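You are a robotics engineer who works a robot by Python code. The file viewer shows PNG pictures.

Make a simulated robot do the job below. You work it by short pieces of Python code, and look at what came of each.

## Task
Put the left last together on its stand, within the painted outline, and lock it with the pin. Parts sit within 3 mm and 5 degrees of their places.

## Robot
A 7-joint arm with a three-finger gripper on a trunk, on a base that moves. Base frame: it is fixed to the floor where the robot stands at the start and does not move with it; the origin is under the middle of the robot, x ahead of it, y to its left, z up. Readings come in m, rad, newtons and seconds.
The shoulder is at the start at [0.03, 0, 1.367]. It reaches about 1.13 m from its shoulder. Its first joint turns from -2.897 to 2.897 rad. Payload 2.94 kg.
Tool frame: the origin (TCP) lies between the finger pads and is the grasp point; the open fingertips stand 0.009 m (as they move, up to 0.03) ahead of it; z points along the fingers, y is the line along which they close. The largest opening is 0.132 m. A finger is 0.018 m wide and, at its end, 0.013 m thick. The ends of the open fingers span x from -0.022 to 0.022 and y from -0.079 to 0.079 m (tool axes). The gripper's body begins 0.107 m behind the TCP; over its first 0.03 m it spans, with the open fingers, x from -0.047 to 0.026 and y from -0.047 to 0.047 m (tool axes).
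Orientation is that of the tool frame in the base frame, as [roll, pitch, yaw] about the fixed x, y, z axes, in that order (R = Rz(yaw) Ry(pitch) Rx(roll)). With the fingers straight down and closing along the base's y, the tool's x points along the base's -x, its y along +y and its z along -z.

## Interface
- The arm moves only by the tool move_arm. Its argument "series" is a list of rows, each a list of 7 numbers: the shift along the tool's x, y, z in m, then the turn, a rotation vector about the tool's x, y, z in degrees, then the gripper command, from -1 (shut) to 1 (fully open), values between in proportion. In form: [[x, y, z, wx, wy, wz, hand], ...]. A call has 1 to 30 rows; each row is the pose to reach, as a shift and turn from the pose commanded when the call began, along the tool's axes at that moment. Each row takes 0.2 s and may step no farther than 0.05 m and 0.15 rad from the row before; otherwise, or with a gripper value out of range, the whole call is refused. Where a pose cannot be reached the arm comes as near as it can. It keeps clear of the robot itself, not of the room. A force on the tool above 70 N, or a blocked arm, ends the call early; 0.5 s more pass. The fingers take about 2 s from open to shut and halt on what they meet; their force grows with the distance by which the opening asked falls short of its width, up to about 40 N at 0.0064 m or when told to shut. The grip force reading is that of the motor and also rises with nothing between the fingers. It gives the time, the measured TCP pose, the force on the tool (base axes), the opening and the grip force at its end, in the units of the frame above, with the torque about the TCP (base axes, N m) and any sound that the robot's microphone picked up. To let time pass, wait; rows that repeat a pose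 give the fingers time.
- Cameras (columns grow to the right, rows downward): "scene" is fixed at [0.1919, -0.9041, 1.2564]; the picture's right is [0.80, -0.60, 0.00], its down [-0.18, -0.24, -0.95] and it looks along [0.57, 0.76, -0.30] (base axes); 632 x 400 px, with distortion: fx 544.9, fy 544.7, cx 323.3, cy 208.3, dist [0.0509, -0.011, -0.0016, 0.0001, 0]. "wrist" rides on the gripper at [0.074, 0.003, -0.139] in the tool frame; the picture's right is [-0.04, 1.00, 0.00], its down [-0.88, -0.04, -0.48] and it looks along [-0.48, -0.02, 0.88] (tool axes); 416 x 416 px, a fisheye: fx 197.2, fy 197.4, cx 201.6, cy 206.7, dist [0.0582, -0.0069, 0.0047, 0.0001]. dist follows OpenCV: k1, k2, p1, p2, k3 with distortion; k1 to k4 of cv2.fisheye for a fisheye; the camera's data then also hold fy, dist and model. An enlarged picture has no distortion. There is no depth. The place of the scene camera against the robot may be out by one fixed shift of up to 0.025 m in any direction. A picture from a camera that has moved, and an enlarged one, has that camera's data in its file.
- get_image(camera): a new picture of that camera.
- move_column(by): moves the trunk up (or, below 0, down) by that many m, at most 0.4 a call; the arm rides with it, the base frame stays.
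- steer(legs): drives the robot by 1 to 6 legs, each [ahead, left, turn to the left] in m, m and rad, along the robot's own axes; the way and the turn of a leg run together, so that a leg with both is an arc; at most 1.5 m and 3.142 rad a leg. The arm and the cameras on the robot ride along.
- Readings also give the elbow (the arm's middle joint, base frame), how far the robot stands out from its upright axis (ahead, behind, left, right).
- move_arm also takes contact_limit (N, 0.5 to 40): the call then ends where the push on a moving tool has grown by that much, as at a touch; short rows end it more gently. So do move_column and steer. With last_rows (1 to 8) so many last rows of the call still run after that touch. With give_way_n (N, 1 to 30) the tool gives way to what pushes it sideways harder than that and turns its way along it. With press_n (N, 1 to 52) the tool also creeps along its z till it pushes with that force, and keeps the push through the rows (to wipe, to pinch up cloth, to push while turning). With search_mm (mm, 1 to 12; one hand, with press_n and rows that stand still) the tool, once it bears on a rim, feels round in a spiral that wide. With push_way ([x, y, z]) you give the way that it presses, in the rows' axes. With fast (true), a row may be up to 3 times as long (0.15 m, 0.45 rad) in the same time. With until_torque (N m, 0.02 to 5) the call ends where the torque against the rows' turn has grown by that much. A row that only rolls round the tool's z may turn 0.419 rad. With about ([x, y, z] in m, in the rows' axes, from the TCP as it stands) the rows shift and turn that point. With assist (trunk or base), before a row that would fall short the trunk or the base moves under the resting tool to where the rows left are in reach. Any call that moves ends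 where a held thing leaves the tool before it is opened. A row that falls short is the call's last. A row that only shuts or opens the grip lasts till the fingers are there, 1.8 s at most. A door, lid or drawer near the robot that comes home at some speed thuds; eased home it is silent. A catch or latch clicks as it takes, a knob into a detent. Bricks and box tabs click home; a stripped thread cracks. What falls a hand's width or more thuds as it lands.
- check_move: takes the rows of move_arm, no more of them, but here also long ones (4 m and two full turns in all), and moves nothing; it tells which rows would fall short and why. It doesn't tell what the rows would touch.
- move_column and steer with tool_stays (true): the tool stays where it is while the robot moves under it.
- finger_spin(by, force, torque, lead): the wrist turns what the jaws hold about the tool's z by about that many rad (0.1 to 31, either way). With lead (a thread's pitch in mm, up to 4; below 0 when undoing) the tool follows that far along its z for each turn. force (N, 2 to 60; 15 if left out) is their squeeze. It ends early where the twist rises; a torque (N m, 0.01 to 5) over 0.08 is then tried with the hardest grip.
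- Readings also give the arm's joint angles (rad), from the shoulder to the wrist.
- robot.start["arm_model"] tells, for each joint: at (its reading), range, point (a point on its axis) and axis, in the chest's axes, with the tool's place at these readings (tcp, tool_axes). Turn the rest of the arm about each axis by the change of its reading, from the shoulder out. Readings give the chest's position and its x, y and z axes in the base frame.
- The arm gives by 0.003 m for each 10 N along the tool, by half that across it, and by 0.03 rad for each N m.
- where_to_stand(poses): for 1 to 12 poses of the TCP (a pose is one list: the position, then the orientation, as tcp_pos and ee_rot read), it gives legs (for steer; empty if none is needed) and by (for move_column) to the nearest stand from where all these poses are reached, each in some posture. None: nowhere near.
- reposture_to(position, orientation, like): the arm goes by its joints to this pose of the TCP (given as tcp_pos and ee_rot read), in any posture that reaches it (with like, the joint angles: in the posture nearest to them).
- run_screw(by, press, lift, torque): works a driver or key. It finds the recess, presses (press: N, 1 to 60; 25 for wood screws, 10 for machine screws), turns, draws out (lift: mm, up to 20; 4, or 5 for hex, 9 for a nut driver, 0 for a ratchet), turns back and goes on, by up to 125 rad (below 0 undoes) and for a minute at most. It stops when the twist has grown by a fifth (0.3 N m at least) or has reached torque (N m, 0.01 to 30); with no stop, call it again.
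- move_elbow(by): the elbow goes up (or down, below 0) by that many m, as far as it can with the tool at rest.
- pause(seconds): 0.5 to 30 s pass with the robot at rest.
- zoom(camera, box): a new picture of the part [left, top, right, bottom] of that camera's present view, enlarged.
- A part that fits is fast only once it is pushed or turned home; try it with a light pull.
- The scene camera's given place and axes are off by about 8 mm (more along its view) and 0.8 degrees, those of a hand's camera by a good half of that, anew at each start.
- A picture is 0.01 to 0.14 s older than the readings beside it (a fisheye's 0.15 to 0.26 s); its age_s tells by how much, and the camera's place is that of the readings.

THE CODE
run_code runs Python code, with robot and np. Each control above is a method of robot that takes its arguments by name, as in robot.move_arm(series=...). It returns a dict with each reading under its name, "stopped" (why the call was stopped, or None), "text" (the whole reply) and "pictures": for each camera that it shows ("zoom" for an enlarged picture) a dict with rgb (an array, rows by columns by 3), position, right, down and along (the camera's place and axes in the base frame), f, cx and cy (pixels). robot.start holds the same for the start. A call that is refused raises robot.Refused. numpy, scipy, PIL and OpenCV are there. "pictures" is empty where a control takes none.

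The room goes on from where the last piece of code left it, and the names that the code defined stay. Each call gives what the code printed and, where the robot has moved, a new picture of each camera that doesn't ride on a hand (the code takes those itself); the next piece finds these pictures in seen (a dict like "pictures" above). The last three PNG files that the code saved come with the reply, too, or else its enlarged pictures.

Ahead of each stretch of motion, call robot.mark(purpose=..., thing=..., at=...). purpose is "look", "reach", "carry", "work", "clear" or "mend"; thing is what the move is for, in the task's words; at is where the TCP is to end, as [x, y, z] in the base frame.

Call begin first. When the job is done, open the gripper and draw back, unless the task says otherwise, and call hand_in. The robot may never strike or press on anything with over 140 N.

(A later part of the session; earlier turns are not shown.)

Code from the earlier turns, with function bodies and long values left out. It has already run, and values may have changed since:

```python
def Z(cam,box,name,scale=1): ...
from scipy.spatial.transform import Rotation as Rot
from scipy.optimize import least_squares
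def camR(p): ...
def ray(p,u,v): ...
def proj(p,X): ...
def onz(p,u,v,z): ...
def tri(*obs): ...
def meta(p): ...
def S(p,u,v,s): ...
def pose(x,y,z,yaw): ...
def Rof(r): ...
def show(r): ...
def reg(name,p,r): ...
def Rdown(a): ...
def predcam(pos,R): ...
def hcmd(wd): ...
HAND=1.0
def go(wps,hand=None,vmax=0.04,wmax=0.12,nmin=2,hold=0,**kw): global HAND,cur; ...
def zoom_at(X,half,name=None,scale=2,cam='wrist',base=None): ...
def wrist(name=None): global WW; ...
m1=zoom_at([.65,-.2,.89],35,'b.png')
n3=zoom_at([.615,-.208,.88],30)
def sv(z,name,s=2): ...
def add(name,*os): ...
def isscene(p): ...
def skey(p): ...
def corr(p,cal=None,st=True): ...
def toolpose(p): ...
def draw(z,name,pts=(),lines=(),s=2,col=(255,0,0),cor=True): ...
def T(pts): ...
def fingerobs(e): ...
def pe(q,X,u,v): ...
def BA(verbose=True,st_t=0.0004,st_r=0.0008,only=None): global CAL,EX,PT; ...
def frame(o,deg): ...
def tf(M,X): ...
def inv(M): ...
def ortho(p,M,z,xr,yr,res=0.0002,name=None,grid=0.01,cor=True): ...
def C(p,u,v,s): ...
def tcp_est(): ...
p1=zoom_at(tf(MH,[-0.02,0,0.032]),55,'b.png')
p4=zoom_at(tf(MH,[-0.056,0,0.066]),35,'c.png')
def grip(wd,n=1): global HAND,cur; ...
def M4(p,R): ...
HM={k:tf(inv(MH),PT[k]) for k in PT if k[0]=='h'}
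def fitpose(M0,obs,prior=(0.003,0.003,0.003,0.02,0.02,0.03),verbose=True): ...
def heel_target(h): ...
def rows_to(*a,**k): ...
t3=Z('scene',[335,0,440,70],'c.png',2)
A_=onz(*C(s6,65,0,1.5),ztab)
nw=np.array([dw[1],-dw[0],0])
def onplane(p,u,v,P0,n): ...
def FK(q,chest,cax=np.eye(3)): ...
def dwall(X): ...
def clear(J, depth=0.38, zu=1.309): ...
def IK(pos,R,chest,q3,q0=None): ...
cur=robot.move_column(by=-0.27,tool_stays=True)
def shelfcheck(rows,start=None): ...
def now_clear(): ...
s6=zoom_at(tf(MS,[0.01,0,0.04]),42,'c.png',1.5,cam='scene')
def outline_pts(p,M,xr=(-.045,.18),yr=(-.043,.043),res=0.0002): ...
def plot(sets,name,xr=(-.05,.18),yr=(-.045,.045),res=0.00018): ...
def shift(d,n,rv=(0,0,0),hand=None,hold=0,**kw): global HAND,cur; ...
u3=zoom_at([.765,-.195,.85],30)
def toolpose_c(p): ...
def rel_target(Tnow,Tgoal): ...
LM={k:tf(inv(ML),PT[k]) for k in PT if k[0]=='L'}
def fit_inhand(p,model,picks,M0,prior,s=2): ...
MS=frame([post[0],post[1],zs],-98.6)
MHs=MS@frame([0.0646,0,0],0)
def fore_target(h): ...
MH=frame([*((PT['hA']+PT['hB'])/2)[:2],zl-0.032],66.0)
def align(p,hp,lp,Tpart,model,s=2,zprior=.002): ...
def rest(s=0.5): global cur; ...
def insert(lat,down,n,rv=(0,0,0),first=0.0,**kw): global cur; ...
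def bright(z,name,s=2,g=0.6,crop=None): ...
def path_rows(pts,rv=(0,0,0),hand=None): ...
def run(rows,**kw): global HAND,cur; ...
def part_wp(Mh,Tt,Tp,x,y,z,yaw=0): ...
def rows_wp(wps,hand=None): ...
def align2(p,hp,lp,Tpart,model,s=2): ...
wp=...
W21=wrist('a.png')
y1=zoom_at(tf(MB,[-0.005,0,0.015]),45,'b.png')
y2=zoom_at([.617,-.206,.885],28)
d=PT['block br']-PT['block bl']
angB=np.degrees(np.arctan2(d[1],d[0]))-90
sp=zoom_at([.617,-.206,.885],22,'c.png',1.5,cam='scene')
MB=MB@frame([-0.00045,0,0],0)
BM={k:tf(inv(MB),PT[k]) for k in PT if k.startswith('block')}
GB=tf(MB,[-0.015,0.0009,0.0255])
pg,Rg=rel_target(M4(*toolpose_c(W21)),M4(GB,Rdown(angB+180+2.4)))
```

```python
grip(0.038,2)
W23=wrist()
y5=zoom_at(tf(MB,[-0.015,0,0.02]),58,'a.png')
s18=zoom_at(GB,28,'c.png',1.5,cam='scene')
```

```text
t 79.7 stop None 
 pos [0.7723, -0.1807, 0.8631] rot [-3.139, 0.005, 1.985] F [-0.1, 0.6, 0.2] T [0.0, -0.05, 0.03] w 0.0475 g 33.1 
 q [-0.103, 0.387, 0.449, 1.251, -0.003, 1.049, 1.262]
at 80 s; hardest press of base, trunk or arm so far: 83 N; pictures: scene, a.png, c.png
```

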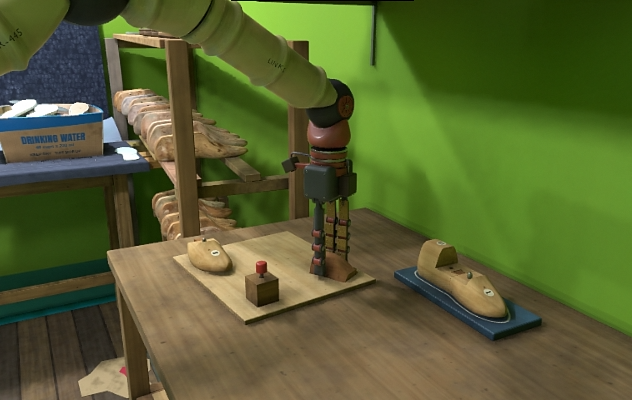

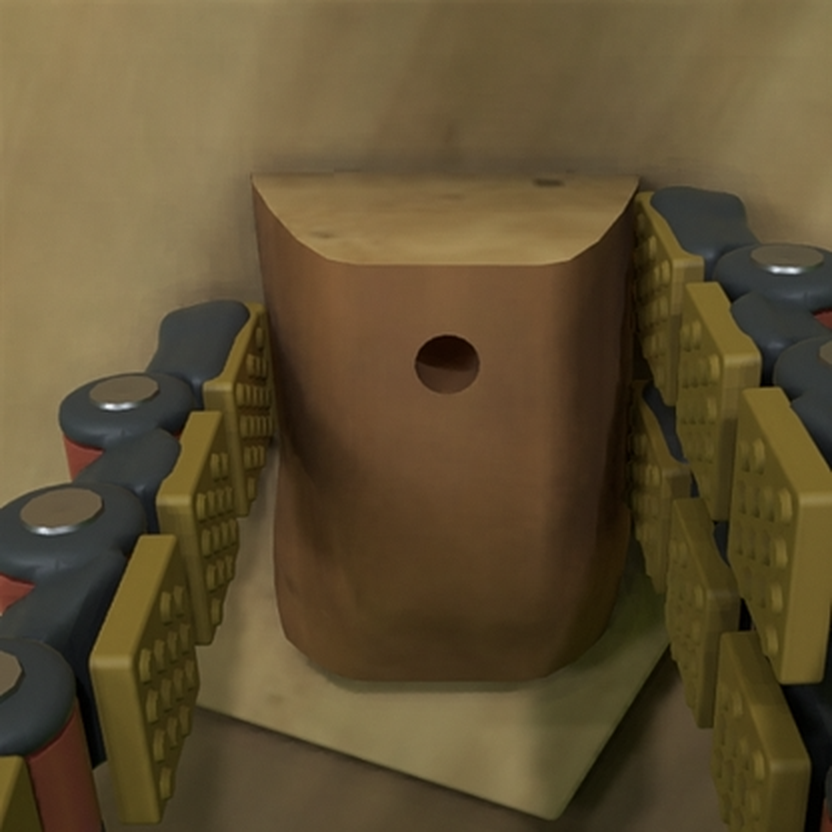

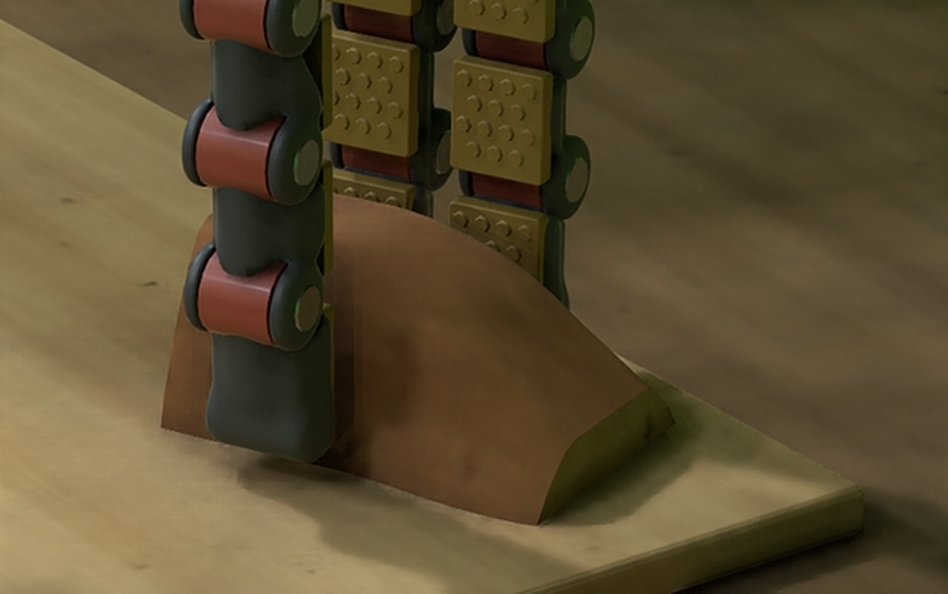

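```python
TB=fit_inhand(y5,BM,[('block bl',251,173),('block br',640,177),('block hole',447,364)],MB,(.003,.003,.001,.003,.003,.03));print(TB[:3])
MHs=MS@frame([0.0646,0.0003,0],-0.15)
def blk_target(x,y,z): return MHs@frame(np.array([x,y,z])/1000,0)@inv(TB)
Tg=blk_target(3,0,47);print(Tg[:3])
robot.mark(purpose='carry',thing='instep block onto the dowel of the last',at=list(map(float,blk_target(0,0,32)[:3,3])))
p0=np.array(cur['tcp_pos'])
wp=[(p0+[0,0,0.03],Rof(cur)),(p0+[0.006,-0.045,0.054],Rdown(108)),(blk_target(14,-85,51)[:3,3],Rdown(88)),(blk_target(13,-30,50)[:3,3],Rdown(84.5)),(blk_target(8,-3,48)[:3,3],Tg[:3,:3]),(Tg[:3,3],Tg[:3,:3])]
rows=rows_to(wp,vmax=0.022);print(len(rows),shelfcheck(rows));ck=robot.check_move(series=rows)['text'];print(ck)
for r in rows:
    T=M4(p0+Rof(cur)@np.array(r[:3]),Rof(cur)@Rot.from_rotvec(np.radians(r[3:6])).as_matrix());D=inv(MHs)@T@TB
    print((D[:3,3]*1000).round(1),(tf(D,BM['block br'])*1000).round(1))
```

```text
delta mm [0.84 1.74 0.11] deg [-0.03 -0.02 -0.19] res [ 0.2 -0.1 -0.  -0.1 -0.2  0.2]
[[-0.9989 -0.0469 -0.0042 -0.0134]
 [-0.0469  0.9989 -0.0008 -0.0014]
 [ 0.0042 -0.0006 -1.      0.0258]]
[[ 0.1056  0.9944 -0.0012  0.8967]
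 [ 0.9944 -0.1056 -0.0041 -0.3738]
 [-0.0042 -0.0008 -1.      0.9139]]
17 [np.float64(0.091), np.float64(0.072)]
every row is in reach
[-170.3 -145.5    3.5] [-215.  -142.5    3.3]
[-169.6 -145.3   17.9] [-214.4 -142.3   17.7]
[-157.4 -142.1   33.2] [-202.1 -137.8   33. ]
[-139.8 -137.5   42.8] [-184.2 -131.4   42.8]
[-121.2 -132.    49.6] [-165.3 -124.    49.6]
[-101.8 -125.2   50.3] [-145.5 -115.1   50.4]
[ -82.4 -118.3   50.4] [-125.5 -106.1   50.5]
[ -63.  -111.5   50.5] [-105.5  -97.2   50.6]
[ -43.7 -104.6   50.6] [-85.5 -88.3  50.7]
[-24.4 -97.7  50.7] [-65.4 -79.4  50.8]
[ -5.1 -90.8  50.8] [-45.2 -70.6  50.9]
[ 11.6 -80.3  50.8] [-27.4 -58.1  50.9]
[ 13.5 -60.3  50.5] [-24.9 -37.1  50.6]
[ 13.  -39.9  50.1] [-24.8 -15.9  50.2]
[ 11.  -19.7  49.2] [-26.5   4.9  49.2]
[ 6.7 -6.1 47.9] [-30.7  18.7  47.8]
[ 3. -0. 47.] [-34.4  24.8  46.9]
at 80 s; hardest press of base, trunk or arm so far: 83 N; pictures: scene
```

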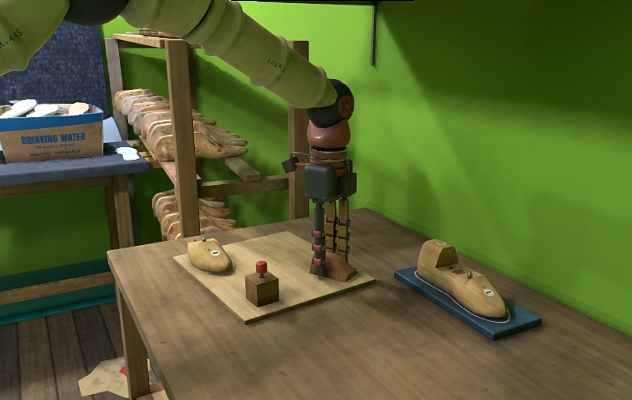

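```python
go(wp,vmax=0.022,hold=2);now_clear()
W24=wrist('a.png')
y6=zoom_at(tf(MHs,[-0.035,0,0.066]),58,'b.png')
s19=zoom_at(tf(MHs,[0.0,0,0.045]),35,'c.png',1.5,cam='scene')
```

```text
t 84.4 stop None 
 pos [0.8969, -0.375, 0.9111] rot [3.138, 0.006, 1.464] F [-0.2, -0.2, -1.4] T [0.01, 0.0, 0.01] w 0.0475 g 32.6 
 q [0.159, 0.808, 0.19, 0.75, -0.003, 1.382, 1.518]
shelf clearance of axis 0.101 chest z 0.9758
at 84 s; hardest press of base, trunk or arm so far: 83 N; pictures: scene, a.png, b.png, c.png
```

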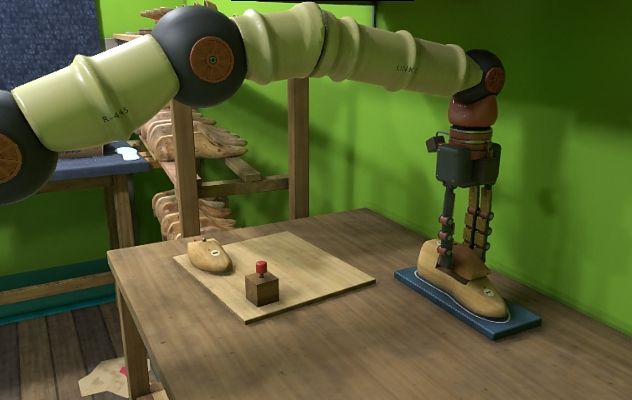

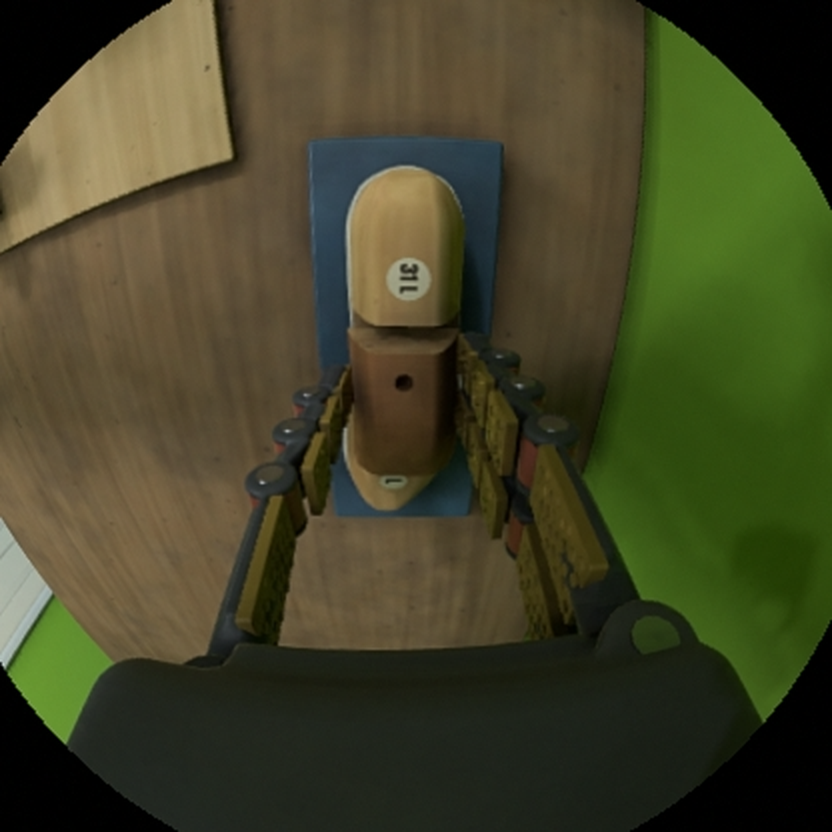

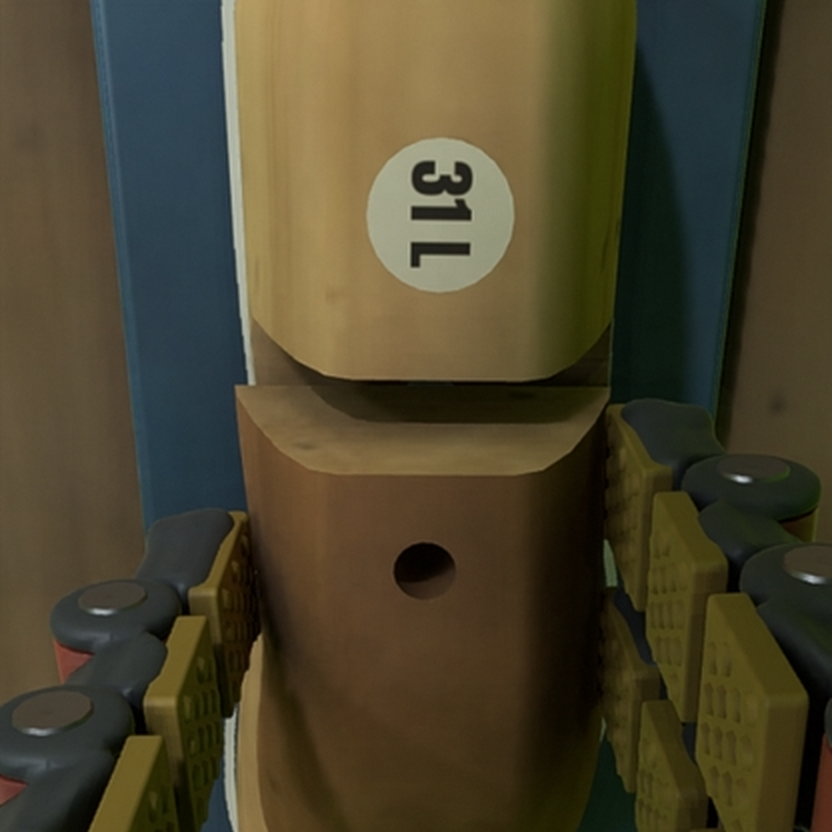

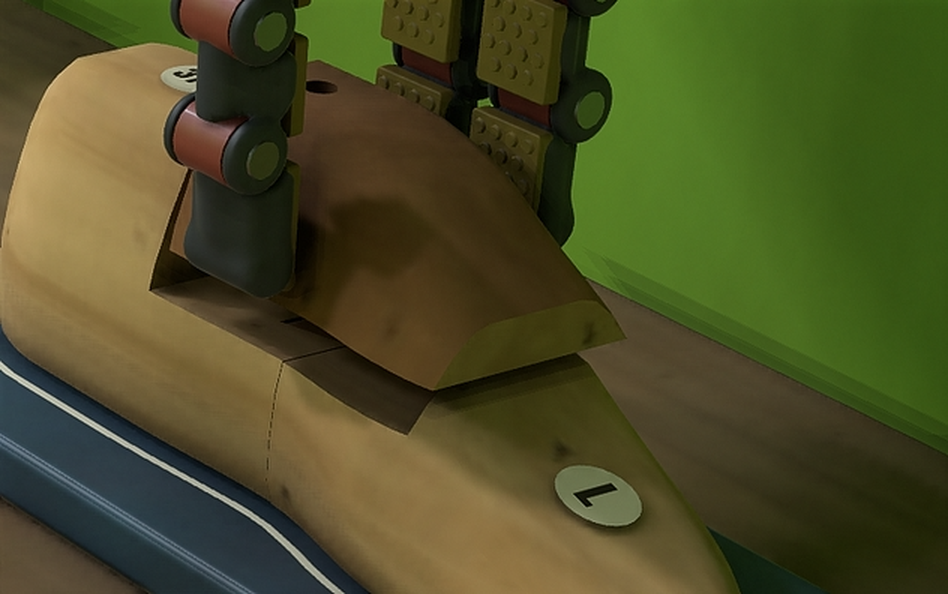

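```python
print(HM['heel label'],HM['hstep'],HM['hstep2'])
Mh,Mb,Tt=align2(y6,[('heel label',440,215),('hstep2',251,319),('hstep',613,320)],[('block bl',235,384),('block br',611,387),('block hole',425,571)],TB,BM)
q=corr(y6,st=False)
for u,v in [(330,377),(358,381),(520,382),(552,377)]: print('cone top',tf(inv(Mh),onplane(q,*S(y6,u,v,2)[1:],tf(Mh,[-.0381,0,0]),Mh[:3,0]))*1000)
D=inv(Mh)@Mb
for nm,X,u,v in [('fl',tf(D,BM['block fl']),437,389),('hole',tf(D,BM['block hole']),321,88),('bl',tf(D,BM['block bl']),169,250),('hstep2',HM['hstep2'],149,290),('hc2',HM['hc2'],282,361),('Lstep',LM['L step']+[.0003,0,0],407,434),('Llabel',LM['L label']+[.0003,0,0],598,496)]:
    print(nm,pe(corr(s19),tf(MHs,X),*S(s19,u,v,1.5)[1:]))
print('px per mm',s19['f']/0.93/1000)
```

```text
[-0.056   0.0002  0.0663] [-0.0381  0.025   0.032 ] [-0.0384 -0.0249  0.032 ]
delta mm [-0.61  1.25  2.75] deg [-0.01 -0.29  0.71] res [-0.1  3.4 -0.7 -2.3  0.9 -2.1]
delta mm [-0.27  0.05  0.07] deg [-0.04  0.09  0.1 ] res [ 0.2  0.4  0.1  0.4 -0.3 -0.6]
part in heel frame mm [ 5.9923 -1.6976 42.1445] deg [ 0.2104  0.3372 -0.702 ]
cone top [-38.1    -12.3464  61.9293]
cone top [-38.1     -9.0365  63.6422]
cone top [-38.1      9.5631  64.3068]
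cone top [-38.1     13.437   62.2813]
fl [-6.1884  7.8244]
hole [-0.6785  6.2082]
bl [0.5962 4.7983]
hstep2 [-0.0859  1.2141]
hc2 [0.9694 1.5055]
Lstep [1.8164 1.4664]
Llabel [1.7809 0.4986]
px per mm 3.315483870967742
at 84 s; hardest press of base, trunk or arm so far: 83 N; pictures: none, as the robot has not moved
```

```python
lab_r=np.linalg.norm(onz(*C(p4,301,316,2),PT['heel label'][2])-onz(*C(p4,578,316,2),PT['heel label'][2]))/2;print('label r',lab_r)
print('cone top from first views',[ (tf(inv(MH),onplane(*C(p1,u,v,2),tf(MH,[-.0381,0,0]),MH[:3,0]))*1000).round(1) for u,v in [(298,699),(335,706),(545,700),(585,691)]])
def joint_blk(pw,wobs,ps,sobs_b,sobs_h,TBp):
    q=corr(pw,st=False);Tt=M4(*toolpose(pw));qs=corr(ps)
    Mb=fitpose(Tt@TBp,[(q,*S(pw,u,v,2)[1:],BM[k]) for k,u,v in wobs['b']],prior=(.001,.001,.0003,.003,.003,.01),verbose=False)
    def mk(x): return MHs@M4(x[:3],Rot.from_rotvec(x[3:6]).as_matrix())
    def res(x):
        Mh=mk(x);r=[];D=inv(Mh)@Mb
        for X,u,v in wobs['h']: r+=list(pe(q,tf(Mh,X),*S(pw,u,v,2)[1:])/0.7)
        for u,v in wobs['edge']: r.append((tf(inv(Mh),onplane(q,*S(pw,u,v,2)[1:],tf(Mh,[0,0,.0658]),Mh[:3,2]))[0]+.0381)/0.00015)
        for u,v in wobs['lab']:
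            X=tf(inv(Mh),onplane(q,*S(pw,u,v,2)[1:],tf(Mh,HM['heel label']),Mh[:3,2]));r.append((np.linalg.norm(X-HM['heel label'])-lab_r)/0.0001)
        for (u,v),y in wobs.get('side',[]): r.append((tf(inv(Mh),onplane(q,*S(pw,u,v,2)[1:],tf(Mh,[0,0,.032]),Mh[:3,2]))[1]-y)/0.0002)
        for X,u,v in sobs_b: r+=list((pe(qs,tf(MHs@D,X),*S(ps,u,v,1.5)[1:])-x[6:8])/1.2)
        for X,u,v in sobs_h: r+=list((pe(qs,tf(MHs,X),*S(ps,u,v,1.5)[1:])-x[6:8])/1.2)
        return np.r_[r,x[:6]/np.array([.003,.003,.002,.002,.002,.006])]
    s=least_squares(res,np.zeros(8),x_scale=np.r_[[.001]*6,1,1]);Mh=mk(s.x);D=inv(Mh)@Mb
    print('res',res(s.x).round(1));print('x',s.x);print('block in heel frame mm',D[:3,3]*1000,'deg',np.degrees(Rot.from_matrix(D[:3,:3]).as_rotvec()))
    return Mh,Mb,Tt
sh=[(HM['hstep2'],149,290),(HM['hc2'],282,361),(LM['L step']+[.0003,0,0],407,434),(LM['L label']+[.0003,0,0],598,496)]
Mh,Mb,Tt=joint_blk(y6,dict(b=[('block bl',235,384),('block br',611,387),('block hole',425,571)],h=[(HM['heel label'],440,215)],edge=[(360,381),(520,382)],lab=[(367,215),(514,215),(442,138),(440,293)],side=[((256,378),-.0245),((611,380),.0254)]),
   s19,[(BM['block hole'],321,88),(BM['block bl'],169,250),(np.array([.0356,-.0241,0]),437,389),(np.array([.0356,.0246,0]),627,339)],sh,TB)
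```

```text
label r 0.007996238107662052
cone top from first views [array([-38.1,  12.8,  64.5]), array([-38.1,   9.4,  66.1]), array([-38.1,  -9.3,  66.2]), array([-38.1, -13. ,  64.8])]
res [ 0.5  1.9  1.2  0.4 -0.7 -1.1 -0.2 -0.2  0.2  1.2  0.2 -0.2  1.7 -0.5 -2.2  0.9  0.8 -0.1 -1.1  0.  -0.2  0.2  0.5  0.2  0.5 -0.6 -0.4  0.2  0.5
  0.6  0.2 -0.6]
x [-0.0012  0.0006  0.001   0.0011  0.0005 -0.0038  1.2365  1.2092]
block in heel frame mm [ 6.347  -0.8466 43.9163] deg [0.1349 0.0253 0.2245]
at 84 s; hardest press of base, trunk or arm so far: 83 N; pictures: none, as the robot has not moved
```

```python
run(path_rows([(-2.9,0.4,0),(-5.8,0.85,0),(-5.8,0.85,0),(-5.8,0.85,0)],rv=(0,0,-0.15)),contact_limit=3)
W25=wrist()
y7=zoom_at(tf(MHs,[-0.035,0,0.066]),58,'b.png')
s20=zoom_at(tf(MHs,[0.0,0,0.045]),35,'c.png',1.5,cam='scene')
```

```text
t 85.5 stop None 
 pos [0.8982, -0.3693, 0.9112] rot [3.138, 0.006, 1.464] F [0.1, -0.3, 0.2] T [0.01, 0.02, 0.0] w 0.0475 g 32.9 
 q [0.152, 0.813, 0.185, 0.745, -0.003, 1.388, 1.525]
at 86 s; hardest press of base, trunk or arm so far: 83 N; pictures: scene, b.png, c.png
```

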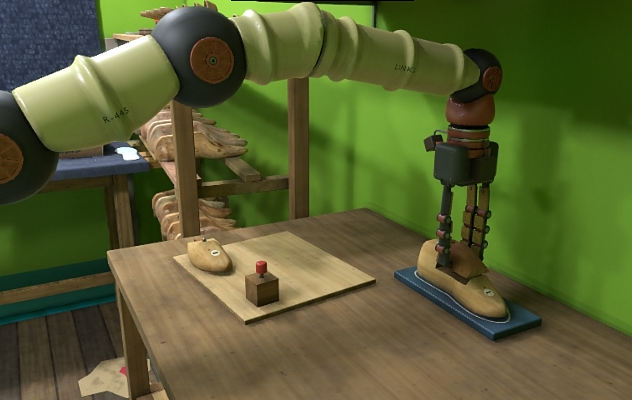

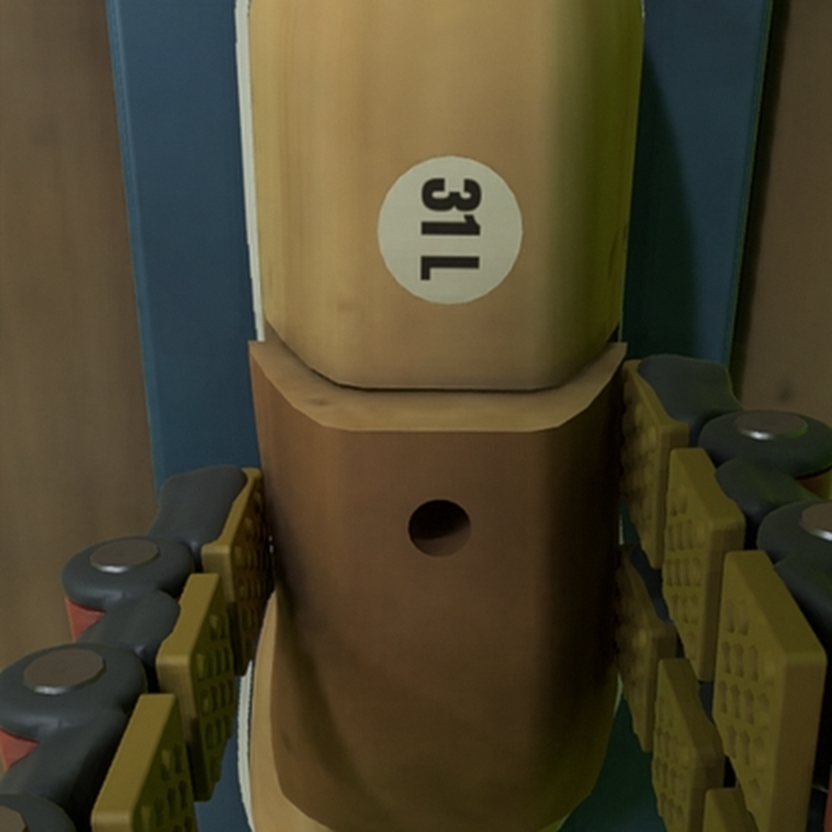

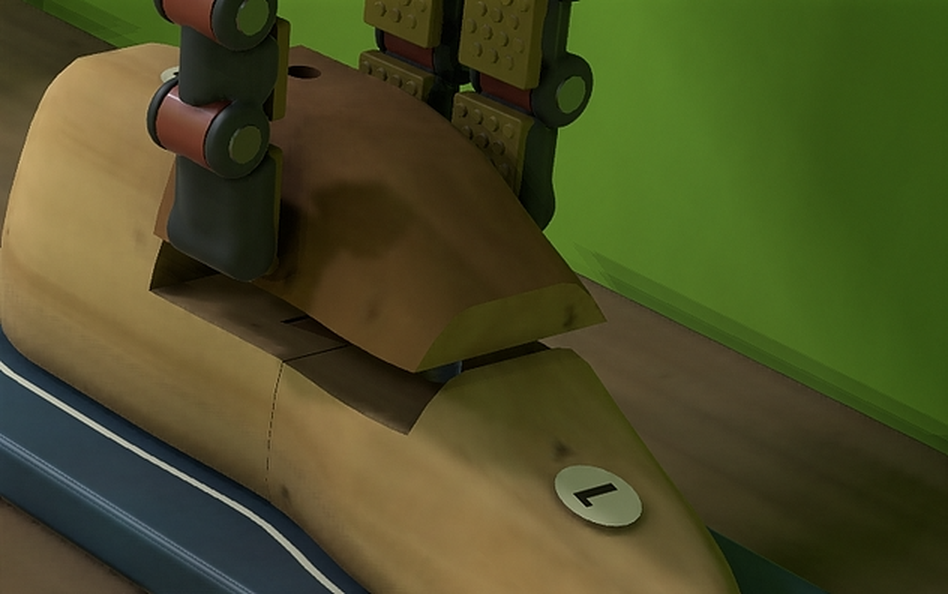

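```python
Mh,Mb,Tt=joint_blk(y7,dict(b=[('block bl',249,340),('block br',627,343),('block hole',440,528)],h=[(HM['heel label'],450,230.5)],edge=[(370,387),(525,389)],lab=[(378,230),(523,230),(451,156),(449,304)]),
   s20,[(BM['block hole'],304,73),(BM['block bl'],154,235),(np.array([.0356,-.0241,0]),417,372),(np.array([.0356,.0246,0]),607,321)],sh,TB)
```

```text
res [ 0.3  0.8  0.2 -0.2 -0.6 -0.2 -1.  -0.2 -0.8 -0.2  0.5 -0.6 -1.2  0.6  0.8 -0.1 -0.8  0.1  0.1  0.4  0.8  0.4  0.7 -0.5 -0.   0.5  0.5  0.   0.2
 -1.3]
x [-0.0001  0.0014  0.0011  0.0001  0.0003 -0.0075  0.8926  1.0397]
block in heel frame mm [-0.0337 -0.0139 44.7776] deg [0.3012 0.0274 0.5669]
at 86 s; hardest press of base, trunk or arm so far: 83 N; pictures: none, as the robot has not moved
```

```python
run(path_rows([(-0.15,0,-2.2*(i+1)) for i in range(7)]+[(-0.15,0,-15.4)],rv=(0,0,-0.3)),contact_limit=5)
W26=wrist()
y8=zoom_at(tf(MHs,[-0.03,0,0.066]),58,'b.png')
s21=zoom_at(tf(MHs,[0.0,0,0.045]),35,'c.png',1.5,cam='scene')
```

```text
t 87.3 stop None 
 pos [0.8989, -0.3694, 0.9006] rot [3.14, 0.004, 1.455] F [1.5, -0.6, 3.0] T [0.05, -0.01, 0.03] w 0.0475 g 32.9 
 q [0.152, 0.815, 0.197, 0.756, -0.003, 1.363, 1.534]
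at 87 s; hardest press of base, trunk or arm so far: 83 N; pictures: scene, b.png, c.png
```

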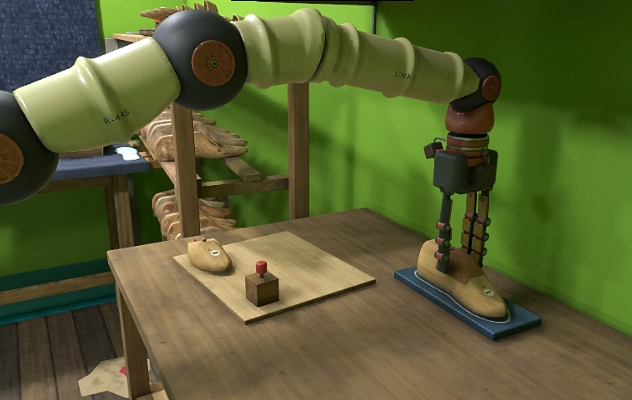

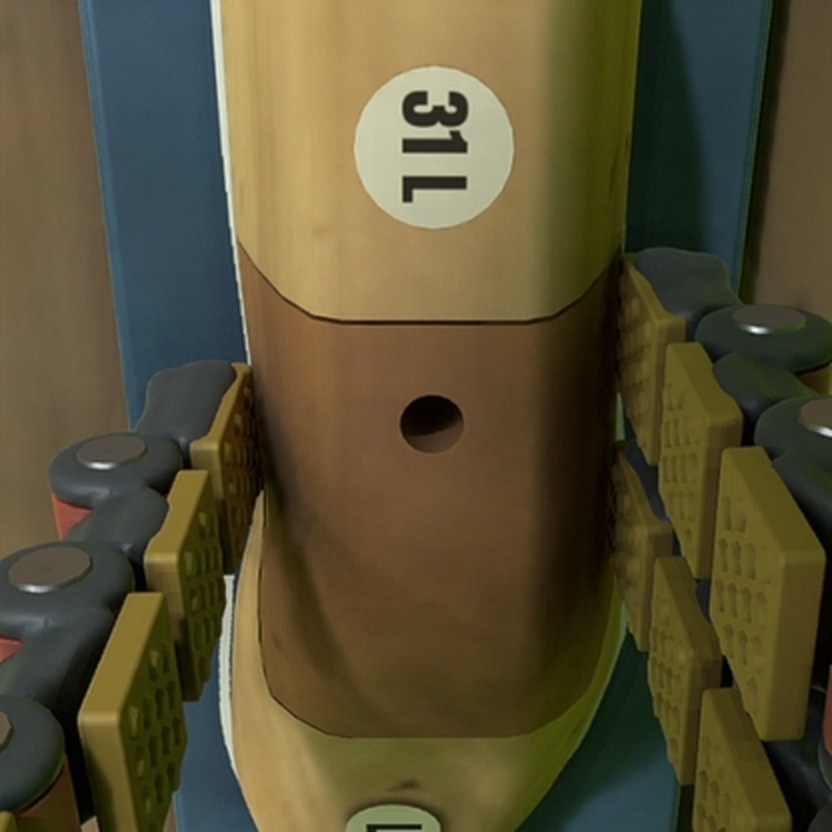

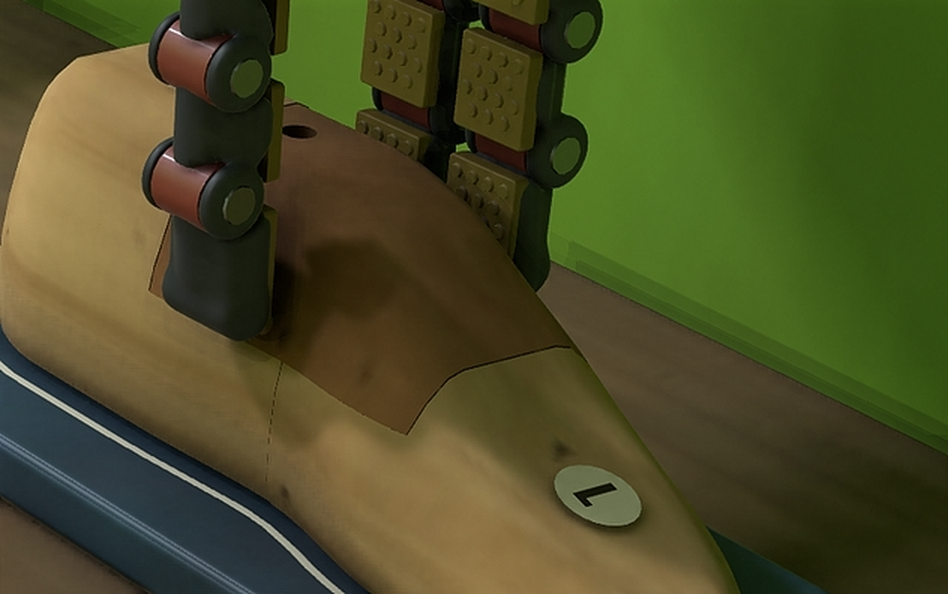

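```python
cc=(PT['cube top near']+PT['cube top far']+PT['cube top left']+PT['cube top right'])/4;print('cube centre',cc)
qs=corr(sp);n_=qs['along']*[1,1,0];n_/=np.linalg.norm(n_)
f_=lambda u,v: onplane(*C(sp,u,v,1.5),cc,n_)
print('head top',f_(282,124),'head bottom',f_(285.5,252),'hole',f_(286,327),'head dia',np.linalg.norm(f_(207,200)-f_(359,200)),'shaft',np.linalg.norm(f_(260,300)-f_(313,300)),'hole dia',np.linalg.norm(f_(251,327)-f_(321,327)))
print('head top by wrist views',[onz(*C(p,u,v,2),f_(282,124)[2]) for p,u,v in [(n3,411,447),(m1,277,284),(y2,370,474)]])
A_=onz(*C(s6,65,0,1.5),0.826) if False else A_
b_top=onplane(*C(t3,510,10,2),A_,nw);print('shelf underside',b_top)
hole=tf(MHs,[-.02605,0,.066]);print(hole)
for zc_ in (0.976,0.946):
  for p in [(.899,-.355,.984),(.87,-.35,.984),(.85,-.34,.96),(.80,-.31,.945),(.76,-.28,.945),(.70,-.25,.955),(.617,-.206,.96)]:
    out=[]
    for q3 in (0.05,0.2,0.4):
        q,e=IK(np.array(p),Rdown(180),[.089,-.248,zc_],q3);J,_,_=FK(q,[.089,-.248,zc_]);out.append('e%.3f cl%.3f q4 %.2f'%(e,clear(J,.335,1.319),q[3]))
    print(zc_,p,' | '.join(out))
```

```text
cube centre [ 0.6174 -0.2061  0.8758]
head top [ 0.6174 -0.2061  0.9021] head bottom [ 0.6174 -0.2061  0.8856] hole [ 0.6172 -0.206   0.8758] head dia 0.018048681410873346 shaft 0.006321941419255987 hole dia 0.008360019739344249
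head top by wrist views [array([ 0.6176, -0.2058,  0.9021]), array([ 0.6165, -0.206 ,  0.9021]), array([ 0.6187, -0.2052,  0.9021])]
shelf underside [1.1139 0.092  1.3181]
[ 0.8982 -0.3584  0.9071]
0.976 (0.899, -0.355, 0.984) e0.000 cl0.063 q4 0.67 | e0.000 cl0.067 q4 0.54 | e0.000 cl0.067 q4 0.31
0.976 (0.87, -0.35, 0.984) e0.000 cl0.047 q4 0.88 | e0.000 cl0.050 q4 0.77 | e0.000 cl0.057 q4 0.60
0.976 (0.85, -0.34, 0.96) e0.000 cl0.056 q4 1.05 | e0.000 cl0.059 q4 0.95 | e0.000 cl0.064 q4 0.79
0.976 (0.8, -0.31, 0.945) e0.000 cl0.068 q4 1.31 | e0.000 cl0.069 q4 1.22 | e0.000 cl0.073 q4 1.08
0.976 (0.76, -0.28, 0.945) e0.000 cl0.078 q4 1.47 | e0.000 cl0.079 q4 1.38 | e0.000 cl0.081 q4 1.25
0.976 (0.7, -0.25, 0.955) e0.000 cl0.095 q4 1.66 | e0.000 cl0.095 q4 1.58 | e0.000 cl0.095 q4 1.45
0.976 (0.617, -0.206, 0.96) e0.000 cl0.142 q4 1.90 | e0.000 cl0.142 q4 1.81 | e0.000 cl0.142 q4 1.69
0.946 (0.899, -0.355, 0.984) e0.000 cl0.067 q4 0.56 | e0.000 cl0.067 q4 0.41 | e0.000 cl0.067 q4 0.03
0.946 (0.87, -0.35, 0.984) e0.000 cl0.059 q4 0.81 | e0.000 cl0.062 q4 0.69 | e0.000 cl0.067 q4 0.51
0.946 (0.85, -0.34, 0.96) e0.000 cl0.067 q4 0.99 | e0.000 cl0.069 q4 0.89 | e0.000 cl0.075 q4 0.73
0.946 (0.8, -0.31, 0.945) e0.000 cl0.075 q4 1.27 | e0.000 cl0.077 q4 1.17 | e0.000 cl0.080 q4 1.03
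0.946 (0.76, -0.28, 0.945) e0.000 cl0.083 q4 1.43 | e0.000 cl0.084 q4 1.34 | e0.000 cl0.086 q4 1.20
0.946 (0.7, -0.25, 0.955) e0.000 cl0.096 q4 1.62 | e0.000 cl0.096 q4 1.53 | e0.000 cl0.097 q4 1.40
0.946 (0.617, -0.206, 0.96) e0.000 cl0.142 q4 1.85 | e0.000 cl0.142 q4 1.77 | e0.000 cl0.142 q4 1.64
at 87 s; hardest press of base, trunk or arm so far: 83 N; pictures: none, as the robot has not moved
```

```python
robot.mark(purpose='clear',thing='instep block',at=[0.899,-0.369,0.94])
run(path_rows([(0,0,0.5)],hand=hcmd(0.064)))
PIN=np.array([0.6175,-0.2059,0.9021])
robot.mark(purpose='reach',thing='pin',at=[0.6175,-0.2059,0.912])
p0=np.array(cur['tcp_pos'])
wp=[(p0+[0,0,0.028],Rof(cur)),(p0+[-0.012,0.0,0.042],Rdown(84)),([0.83,-0.35,0.938],Rdown(86)),([0.72,-0.275,0.94],Rdown(88)),([PIN[0],PIN[1],0.950],Rdown(90))]
rows=rows_to(wp,vmax=0.026);print(len(rows),shelfcheck(rows));ck=robot.check_move(series=rows)['text'];print(ck)
print(np.array([p0+Rof(cur)@np.array(r[:3]) for r in rows]))
```

```text
t 88.1 stop None 
 pos [0.898, -0.3701, 0.8996] rot [-3.141, 0.004, 1.455] F [0.3, -0.3, 0.3] T [-0.01, -0.02, -0.04] w 0.0636 g 0.5 
 q [0.154, 0.817, 0.199, 0.756, -0.003, 1.363, 1.534]
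16 [np.float64(0.078), np.float64(0.059)]
every row is in reach
[[ 0.898  -0.3701  0.9085]
 [ 0.8955 -0.3701  0.926 ]
 [ 0.8766 -0.3665  0.9403]
 [ 0.8527 -0.3581  0.9395]
 [ 0.8292 -0.3484  0.9383]
 [ 0.8077 -0.3348  0.9384]
 [ 0.7867 -0.3205  0.9388]
 [ 0.7657 -0.3062  0.9392]
 [ 0.7447 -0.2918  0.9396]
 [ 0.7237 -0.2775  0.9401]
 [ 0.7026 -0.2633  0.9417]
 [ 0.6816 -0.2491  0.9437]
 [ 0.6606 -0.235   0.9458]
 [ 0.6396 -0.2208  0.9478]
 [ 0.6249 -0.2109  0.9493]
 [ 0.6175 -0.2059  0.95  ]]
at 88 s; hardest press of base, trunk or arm so far: 83 N; pictures: scene
```

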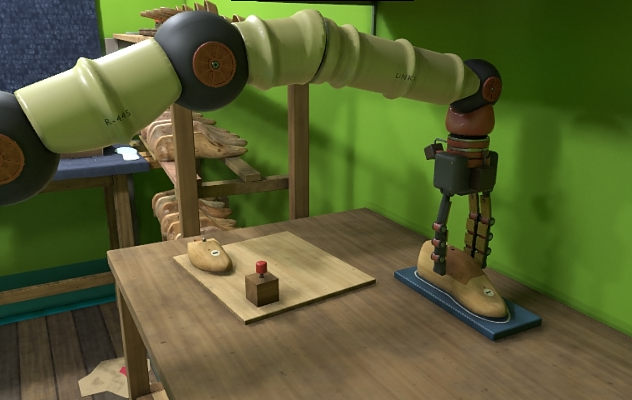

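```python
for r in rows[4:]: r[6]=hcmd(0.036)
run(rows+rows[-1:]);now_clear()
W27=wrist('a.png')
pa=zoom_at(PIN-[0,0,0.012],35,'b.png')
s22=zoom_at([PIN[0],PIN[1],0.915],33,'c.png',1.5,cam='scene')
s23=zoom_at(tf(MHs,[0.005,0,0.03]),45,None,1.5,cam='scene')
```

```text
t 92.6 stop None 
 pos [0.6156, -0.2056, 0.9481] rot [3.14, -0.002, 1.568] F [-0.5, 0.1, 0.0] T [0.0, 0.01, 0.03] w 0.0358 g 0.1 
 q [-0.082, -0.051, 0.49, 1.642, 0.003, 1.052, 1.656]
shelf clearance of axis 0.15 chest z 0.9777
at 93 s; hardest press of base, trunk or arm so far: 83 N; pictures: scene, a.png, b.png, c.png
```

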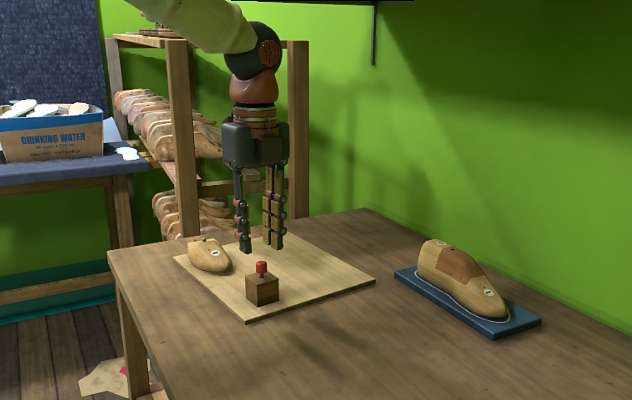

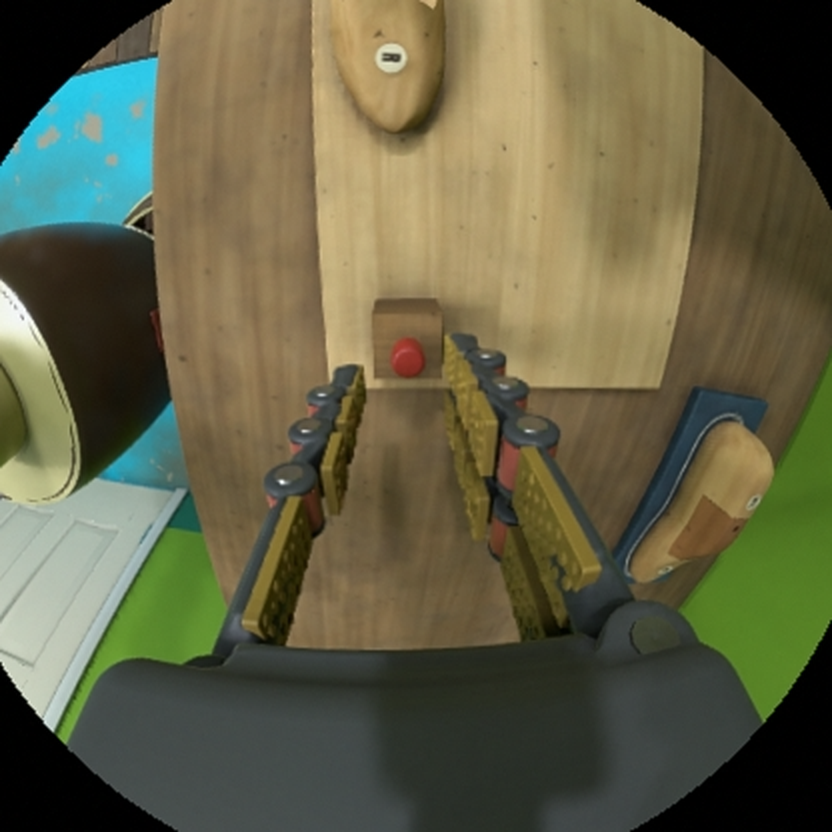

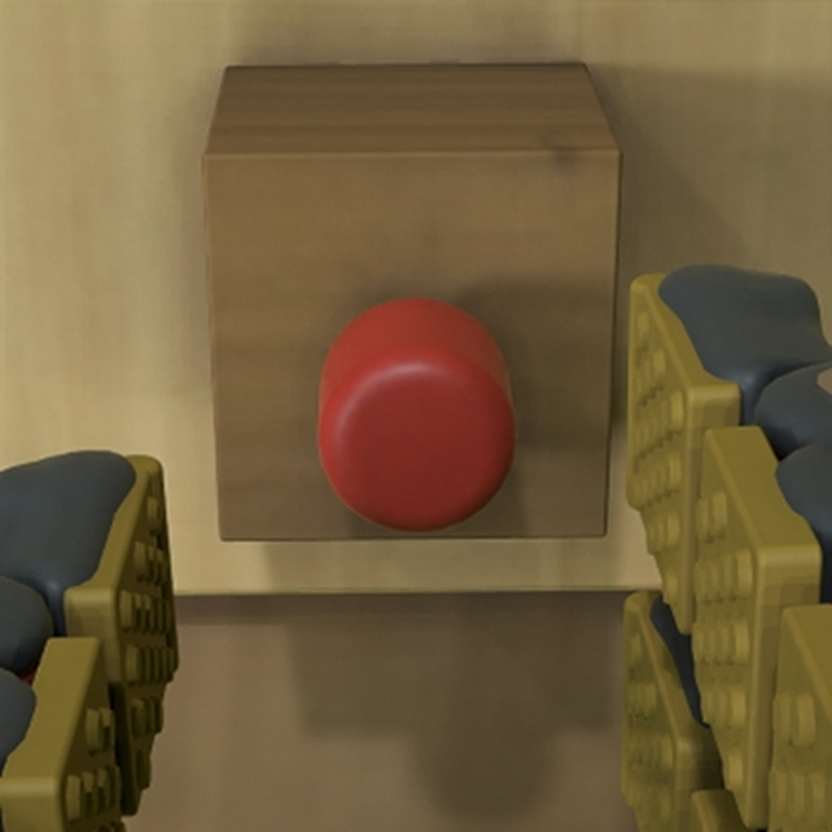

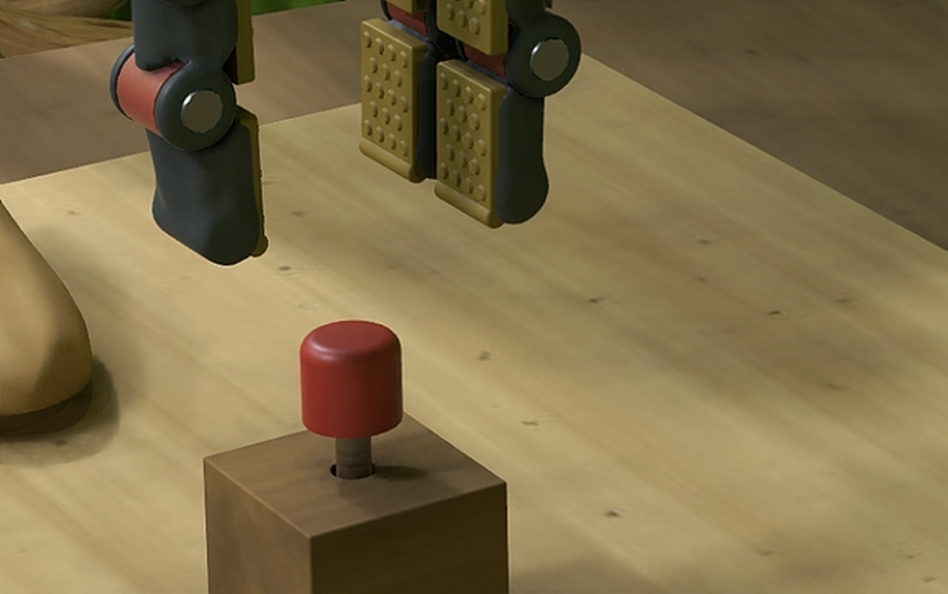

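```python
q=corr(pa,st=False);Tt=M4(*toolpose(pa))
Mc=fitpose(frame(cc,0),[(q,*S(pa,u,v,2)[1:],PT[k]-cc) for k,u,v in [('cube top left',203,154),('cube top far',622,151),('cube top near',219,542),('cube top right',606,539)]],prior=(.003,.003,.0015,.002,.002,.005))
ctr=onplane(q,*S(pa,417,440,2)[1:],tf(Mc,[0,0,.0245]),Mc[:3,2]);print('head centre (tool)',tf(inv(Tt),ctr)*1000,'cube axis at head top (tool)',tf(inv(Tt),tf(Mc,[0,0,.0263]))*1000)
Ttrue=frame(cc,0)@inv(Mc)@Tt;print(Ttrue[:3,3])
for (u,v),xx in [((494,227),-.022),((262,257),-.009),((228,265),-.007)]:
    X=onplane(*C(s22,u,v,1.5),tf(Ttrue,[xx,0,0]),Ttrue[:3,0]);print('tip',tf(inv(Ttrue),X)*1000)
```

```text
delta mm [-0.55 -0.37  2.24] deg [-0.   -0.01 -0.24] res [-0.2 -0.2 -0.1  0.1  0.9  0.3 -0.5 -0.2]
head centre (tool) [ 0.4616  1.8886 45.4324] cube axis at head top (tool) [-0.0296  1.8875 43.6323]
[ 0.6155 -0.2061  0.9457]
tip [-22.      18.5795  19.7133]
tip [ -9.     -20.2111  20.3371]
tip [ -7.     -25.7624  21.1477]
at 93 s; hardest press of base, trunk or arm so far: 83 N; pictures: none, as the robot has not moved
```

```python
cur=robot.move_column(by=-0.035);print(cur['text'])
W28=wrist()
pb_=zoom_at(PIN-[0,0,0.012],40,'b.png')
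s24=zoom_at([PIN[0],PIN[1],0.895],25,'c.png',1.5,cam='scene')
```

```text
time_s: 93.7
tcp_pos: [0.6158, -0.2052, 0.9121]
ee_rot: [3.14, -0.002, 1.568]
contact_force: [-0.1, -0.2, 0.4]
ft_torque: [0.02, 0.0, 0.01]
width: 0.0358
grip_force: 0.1
joint angles: [-0.082, -0.052, 0.496, 1.639, 0.003, 1.052, 1.655]
elbow: [0.2363, -0.2405, 1.3519]
trunk travel left (down, up): [-0.006, 0.534]
robot x, y, heading: [0.0842, -0.2473, -0.006]
stands out: [0.586, 0.284, 0.27, 0.27]
chest position: [0.0847, -0.247, 0.9417]
chest axes: [[1.0, 0.0, -0.0036], [0.0, 1.0, -0.0011], [0.0036, 0.0011, 1.0]]
hardest press of base, trunk or arm so far: 83 N
stops so far: 1
at 94 s; hardest press of base, trunk or arm so far: 83 N; pictures: scene, b.png, c.png
```

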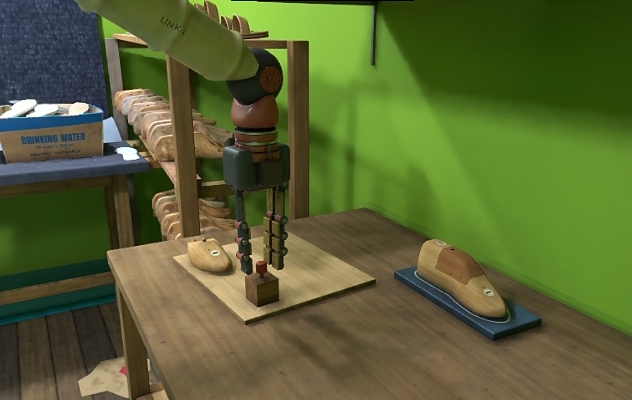

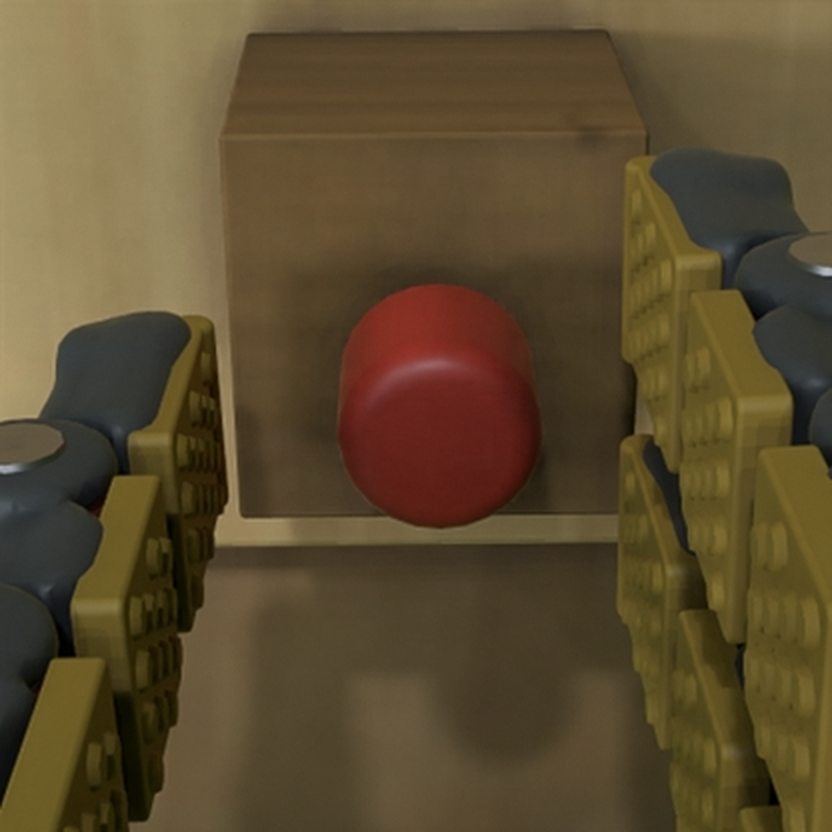

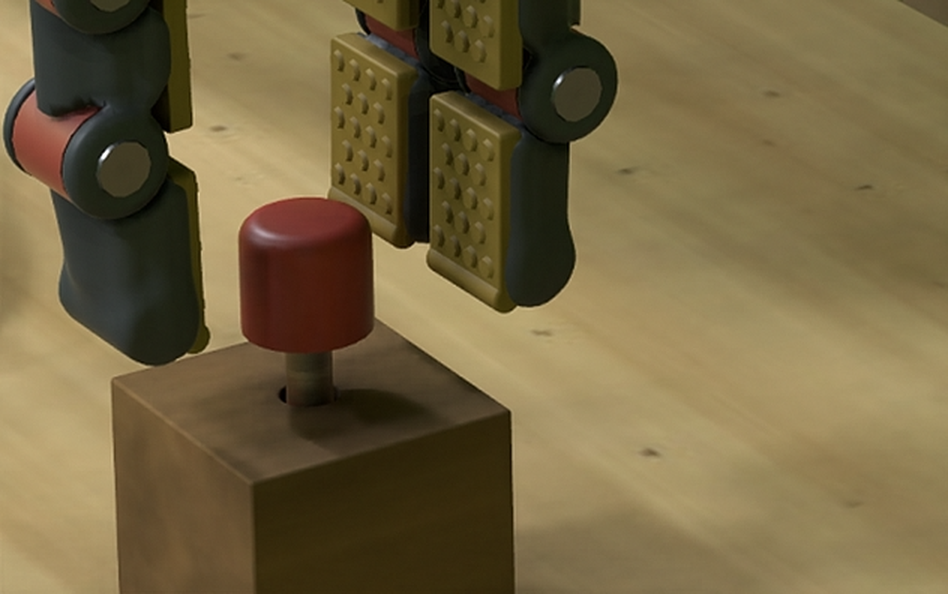

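```python
run([[0.0002,0.0012,0.0012,0,0,0,HAND],[0.0002,0.0012,0.0012,0,0,0,hcmd(0.024)]]+[[0.0002,0.0012,0.0012,0,0,0,-1.0]]*3)
W29=wrist()
pc=zoom_at(PIN-[0,0,0.012],40,'b.png')
s25=zoom_at([PIN[0],PIN[1],0.895],25,'c.png',1.5,cam='scene')
```

```text
t 95.6 stop None 
 pos [0.618, -0.2054, 0.9131] rot [3.138, -0.007, 1.574] F [0.9, -0.8, -0.3] T [-0.01, 0.03, 0.0] w 0.0164 g 39.4 
 q [-0.08, -0.051, 0.497, 1.639, 0.009, 1.047, 1.642]
at 96 s; hardest press of base, trunk or arm so far: 83 N; pictures: scene, b.png, c.png
```

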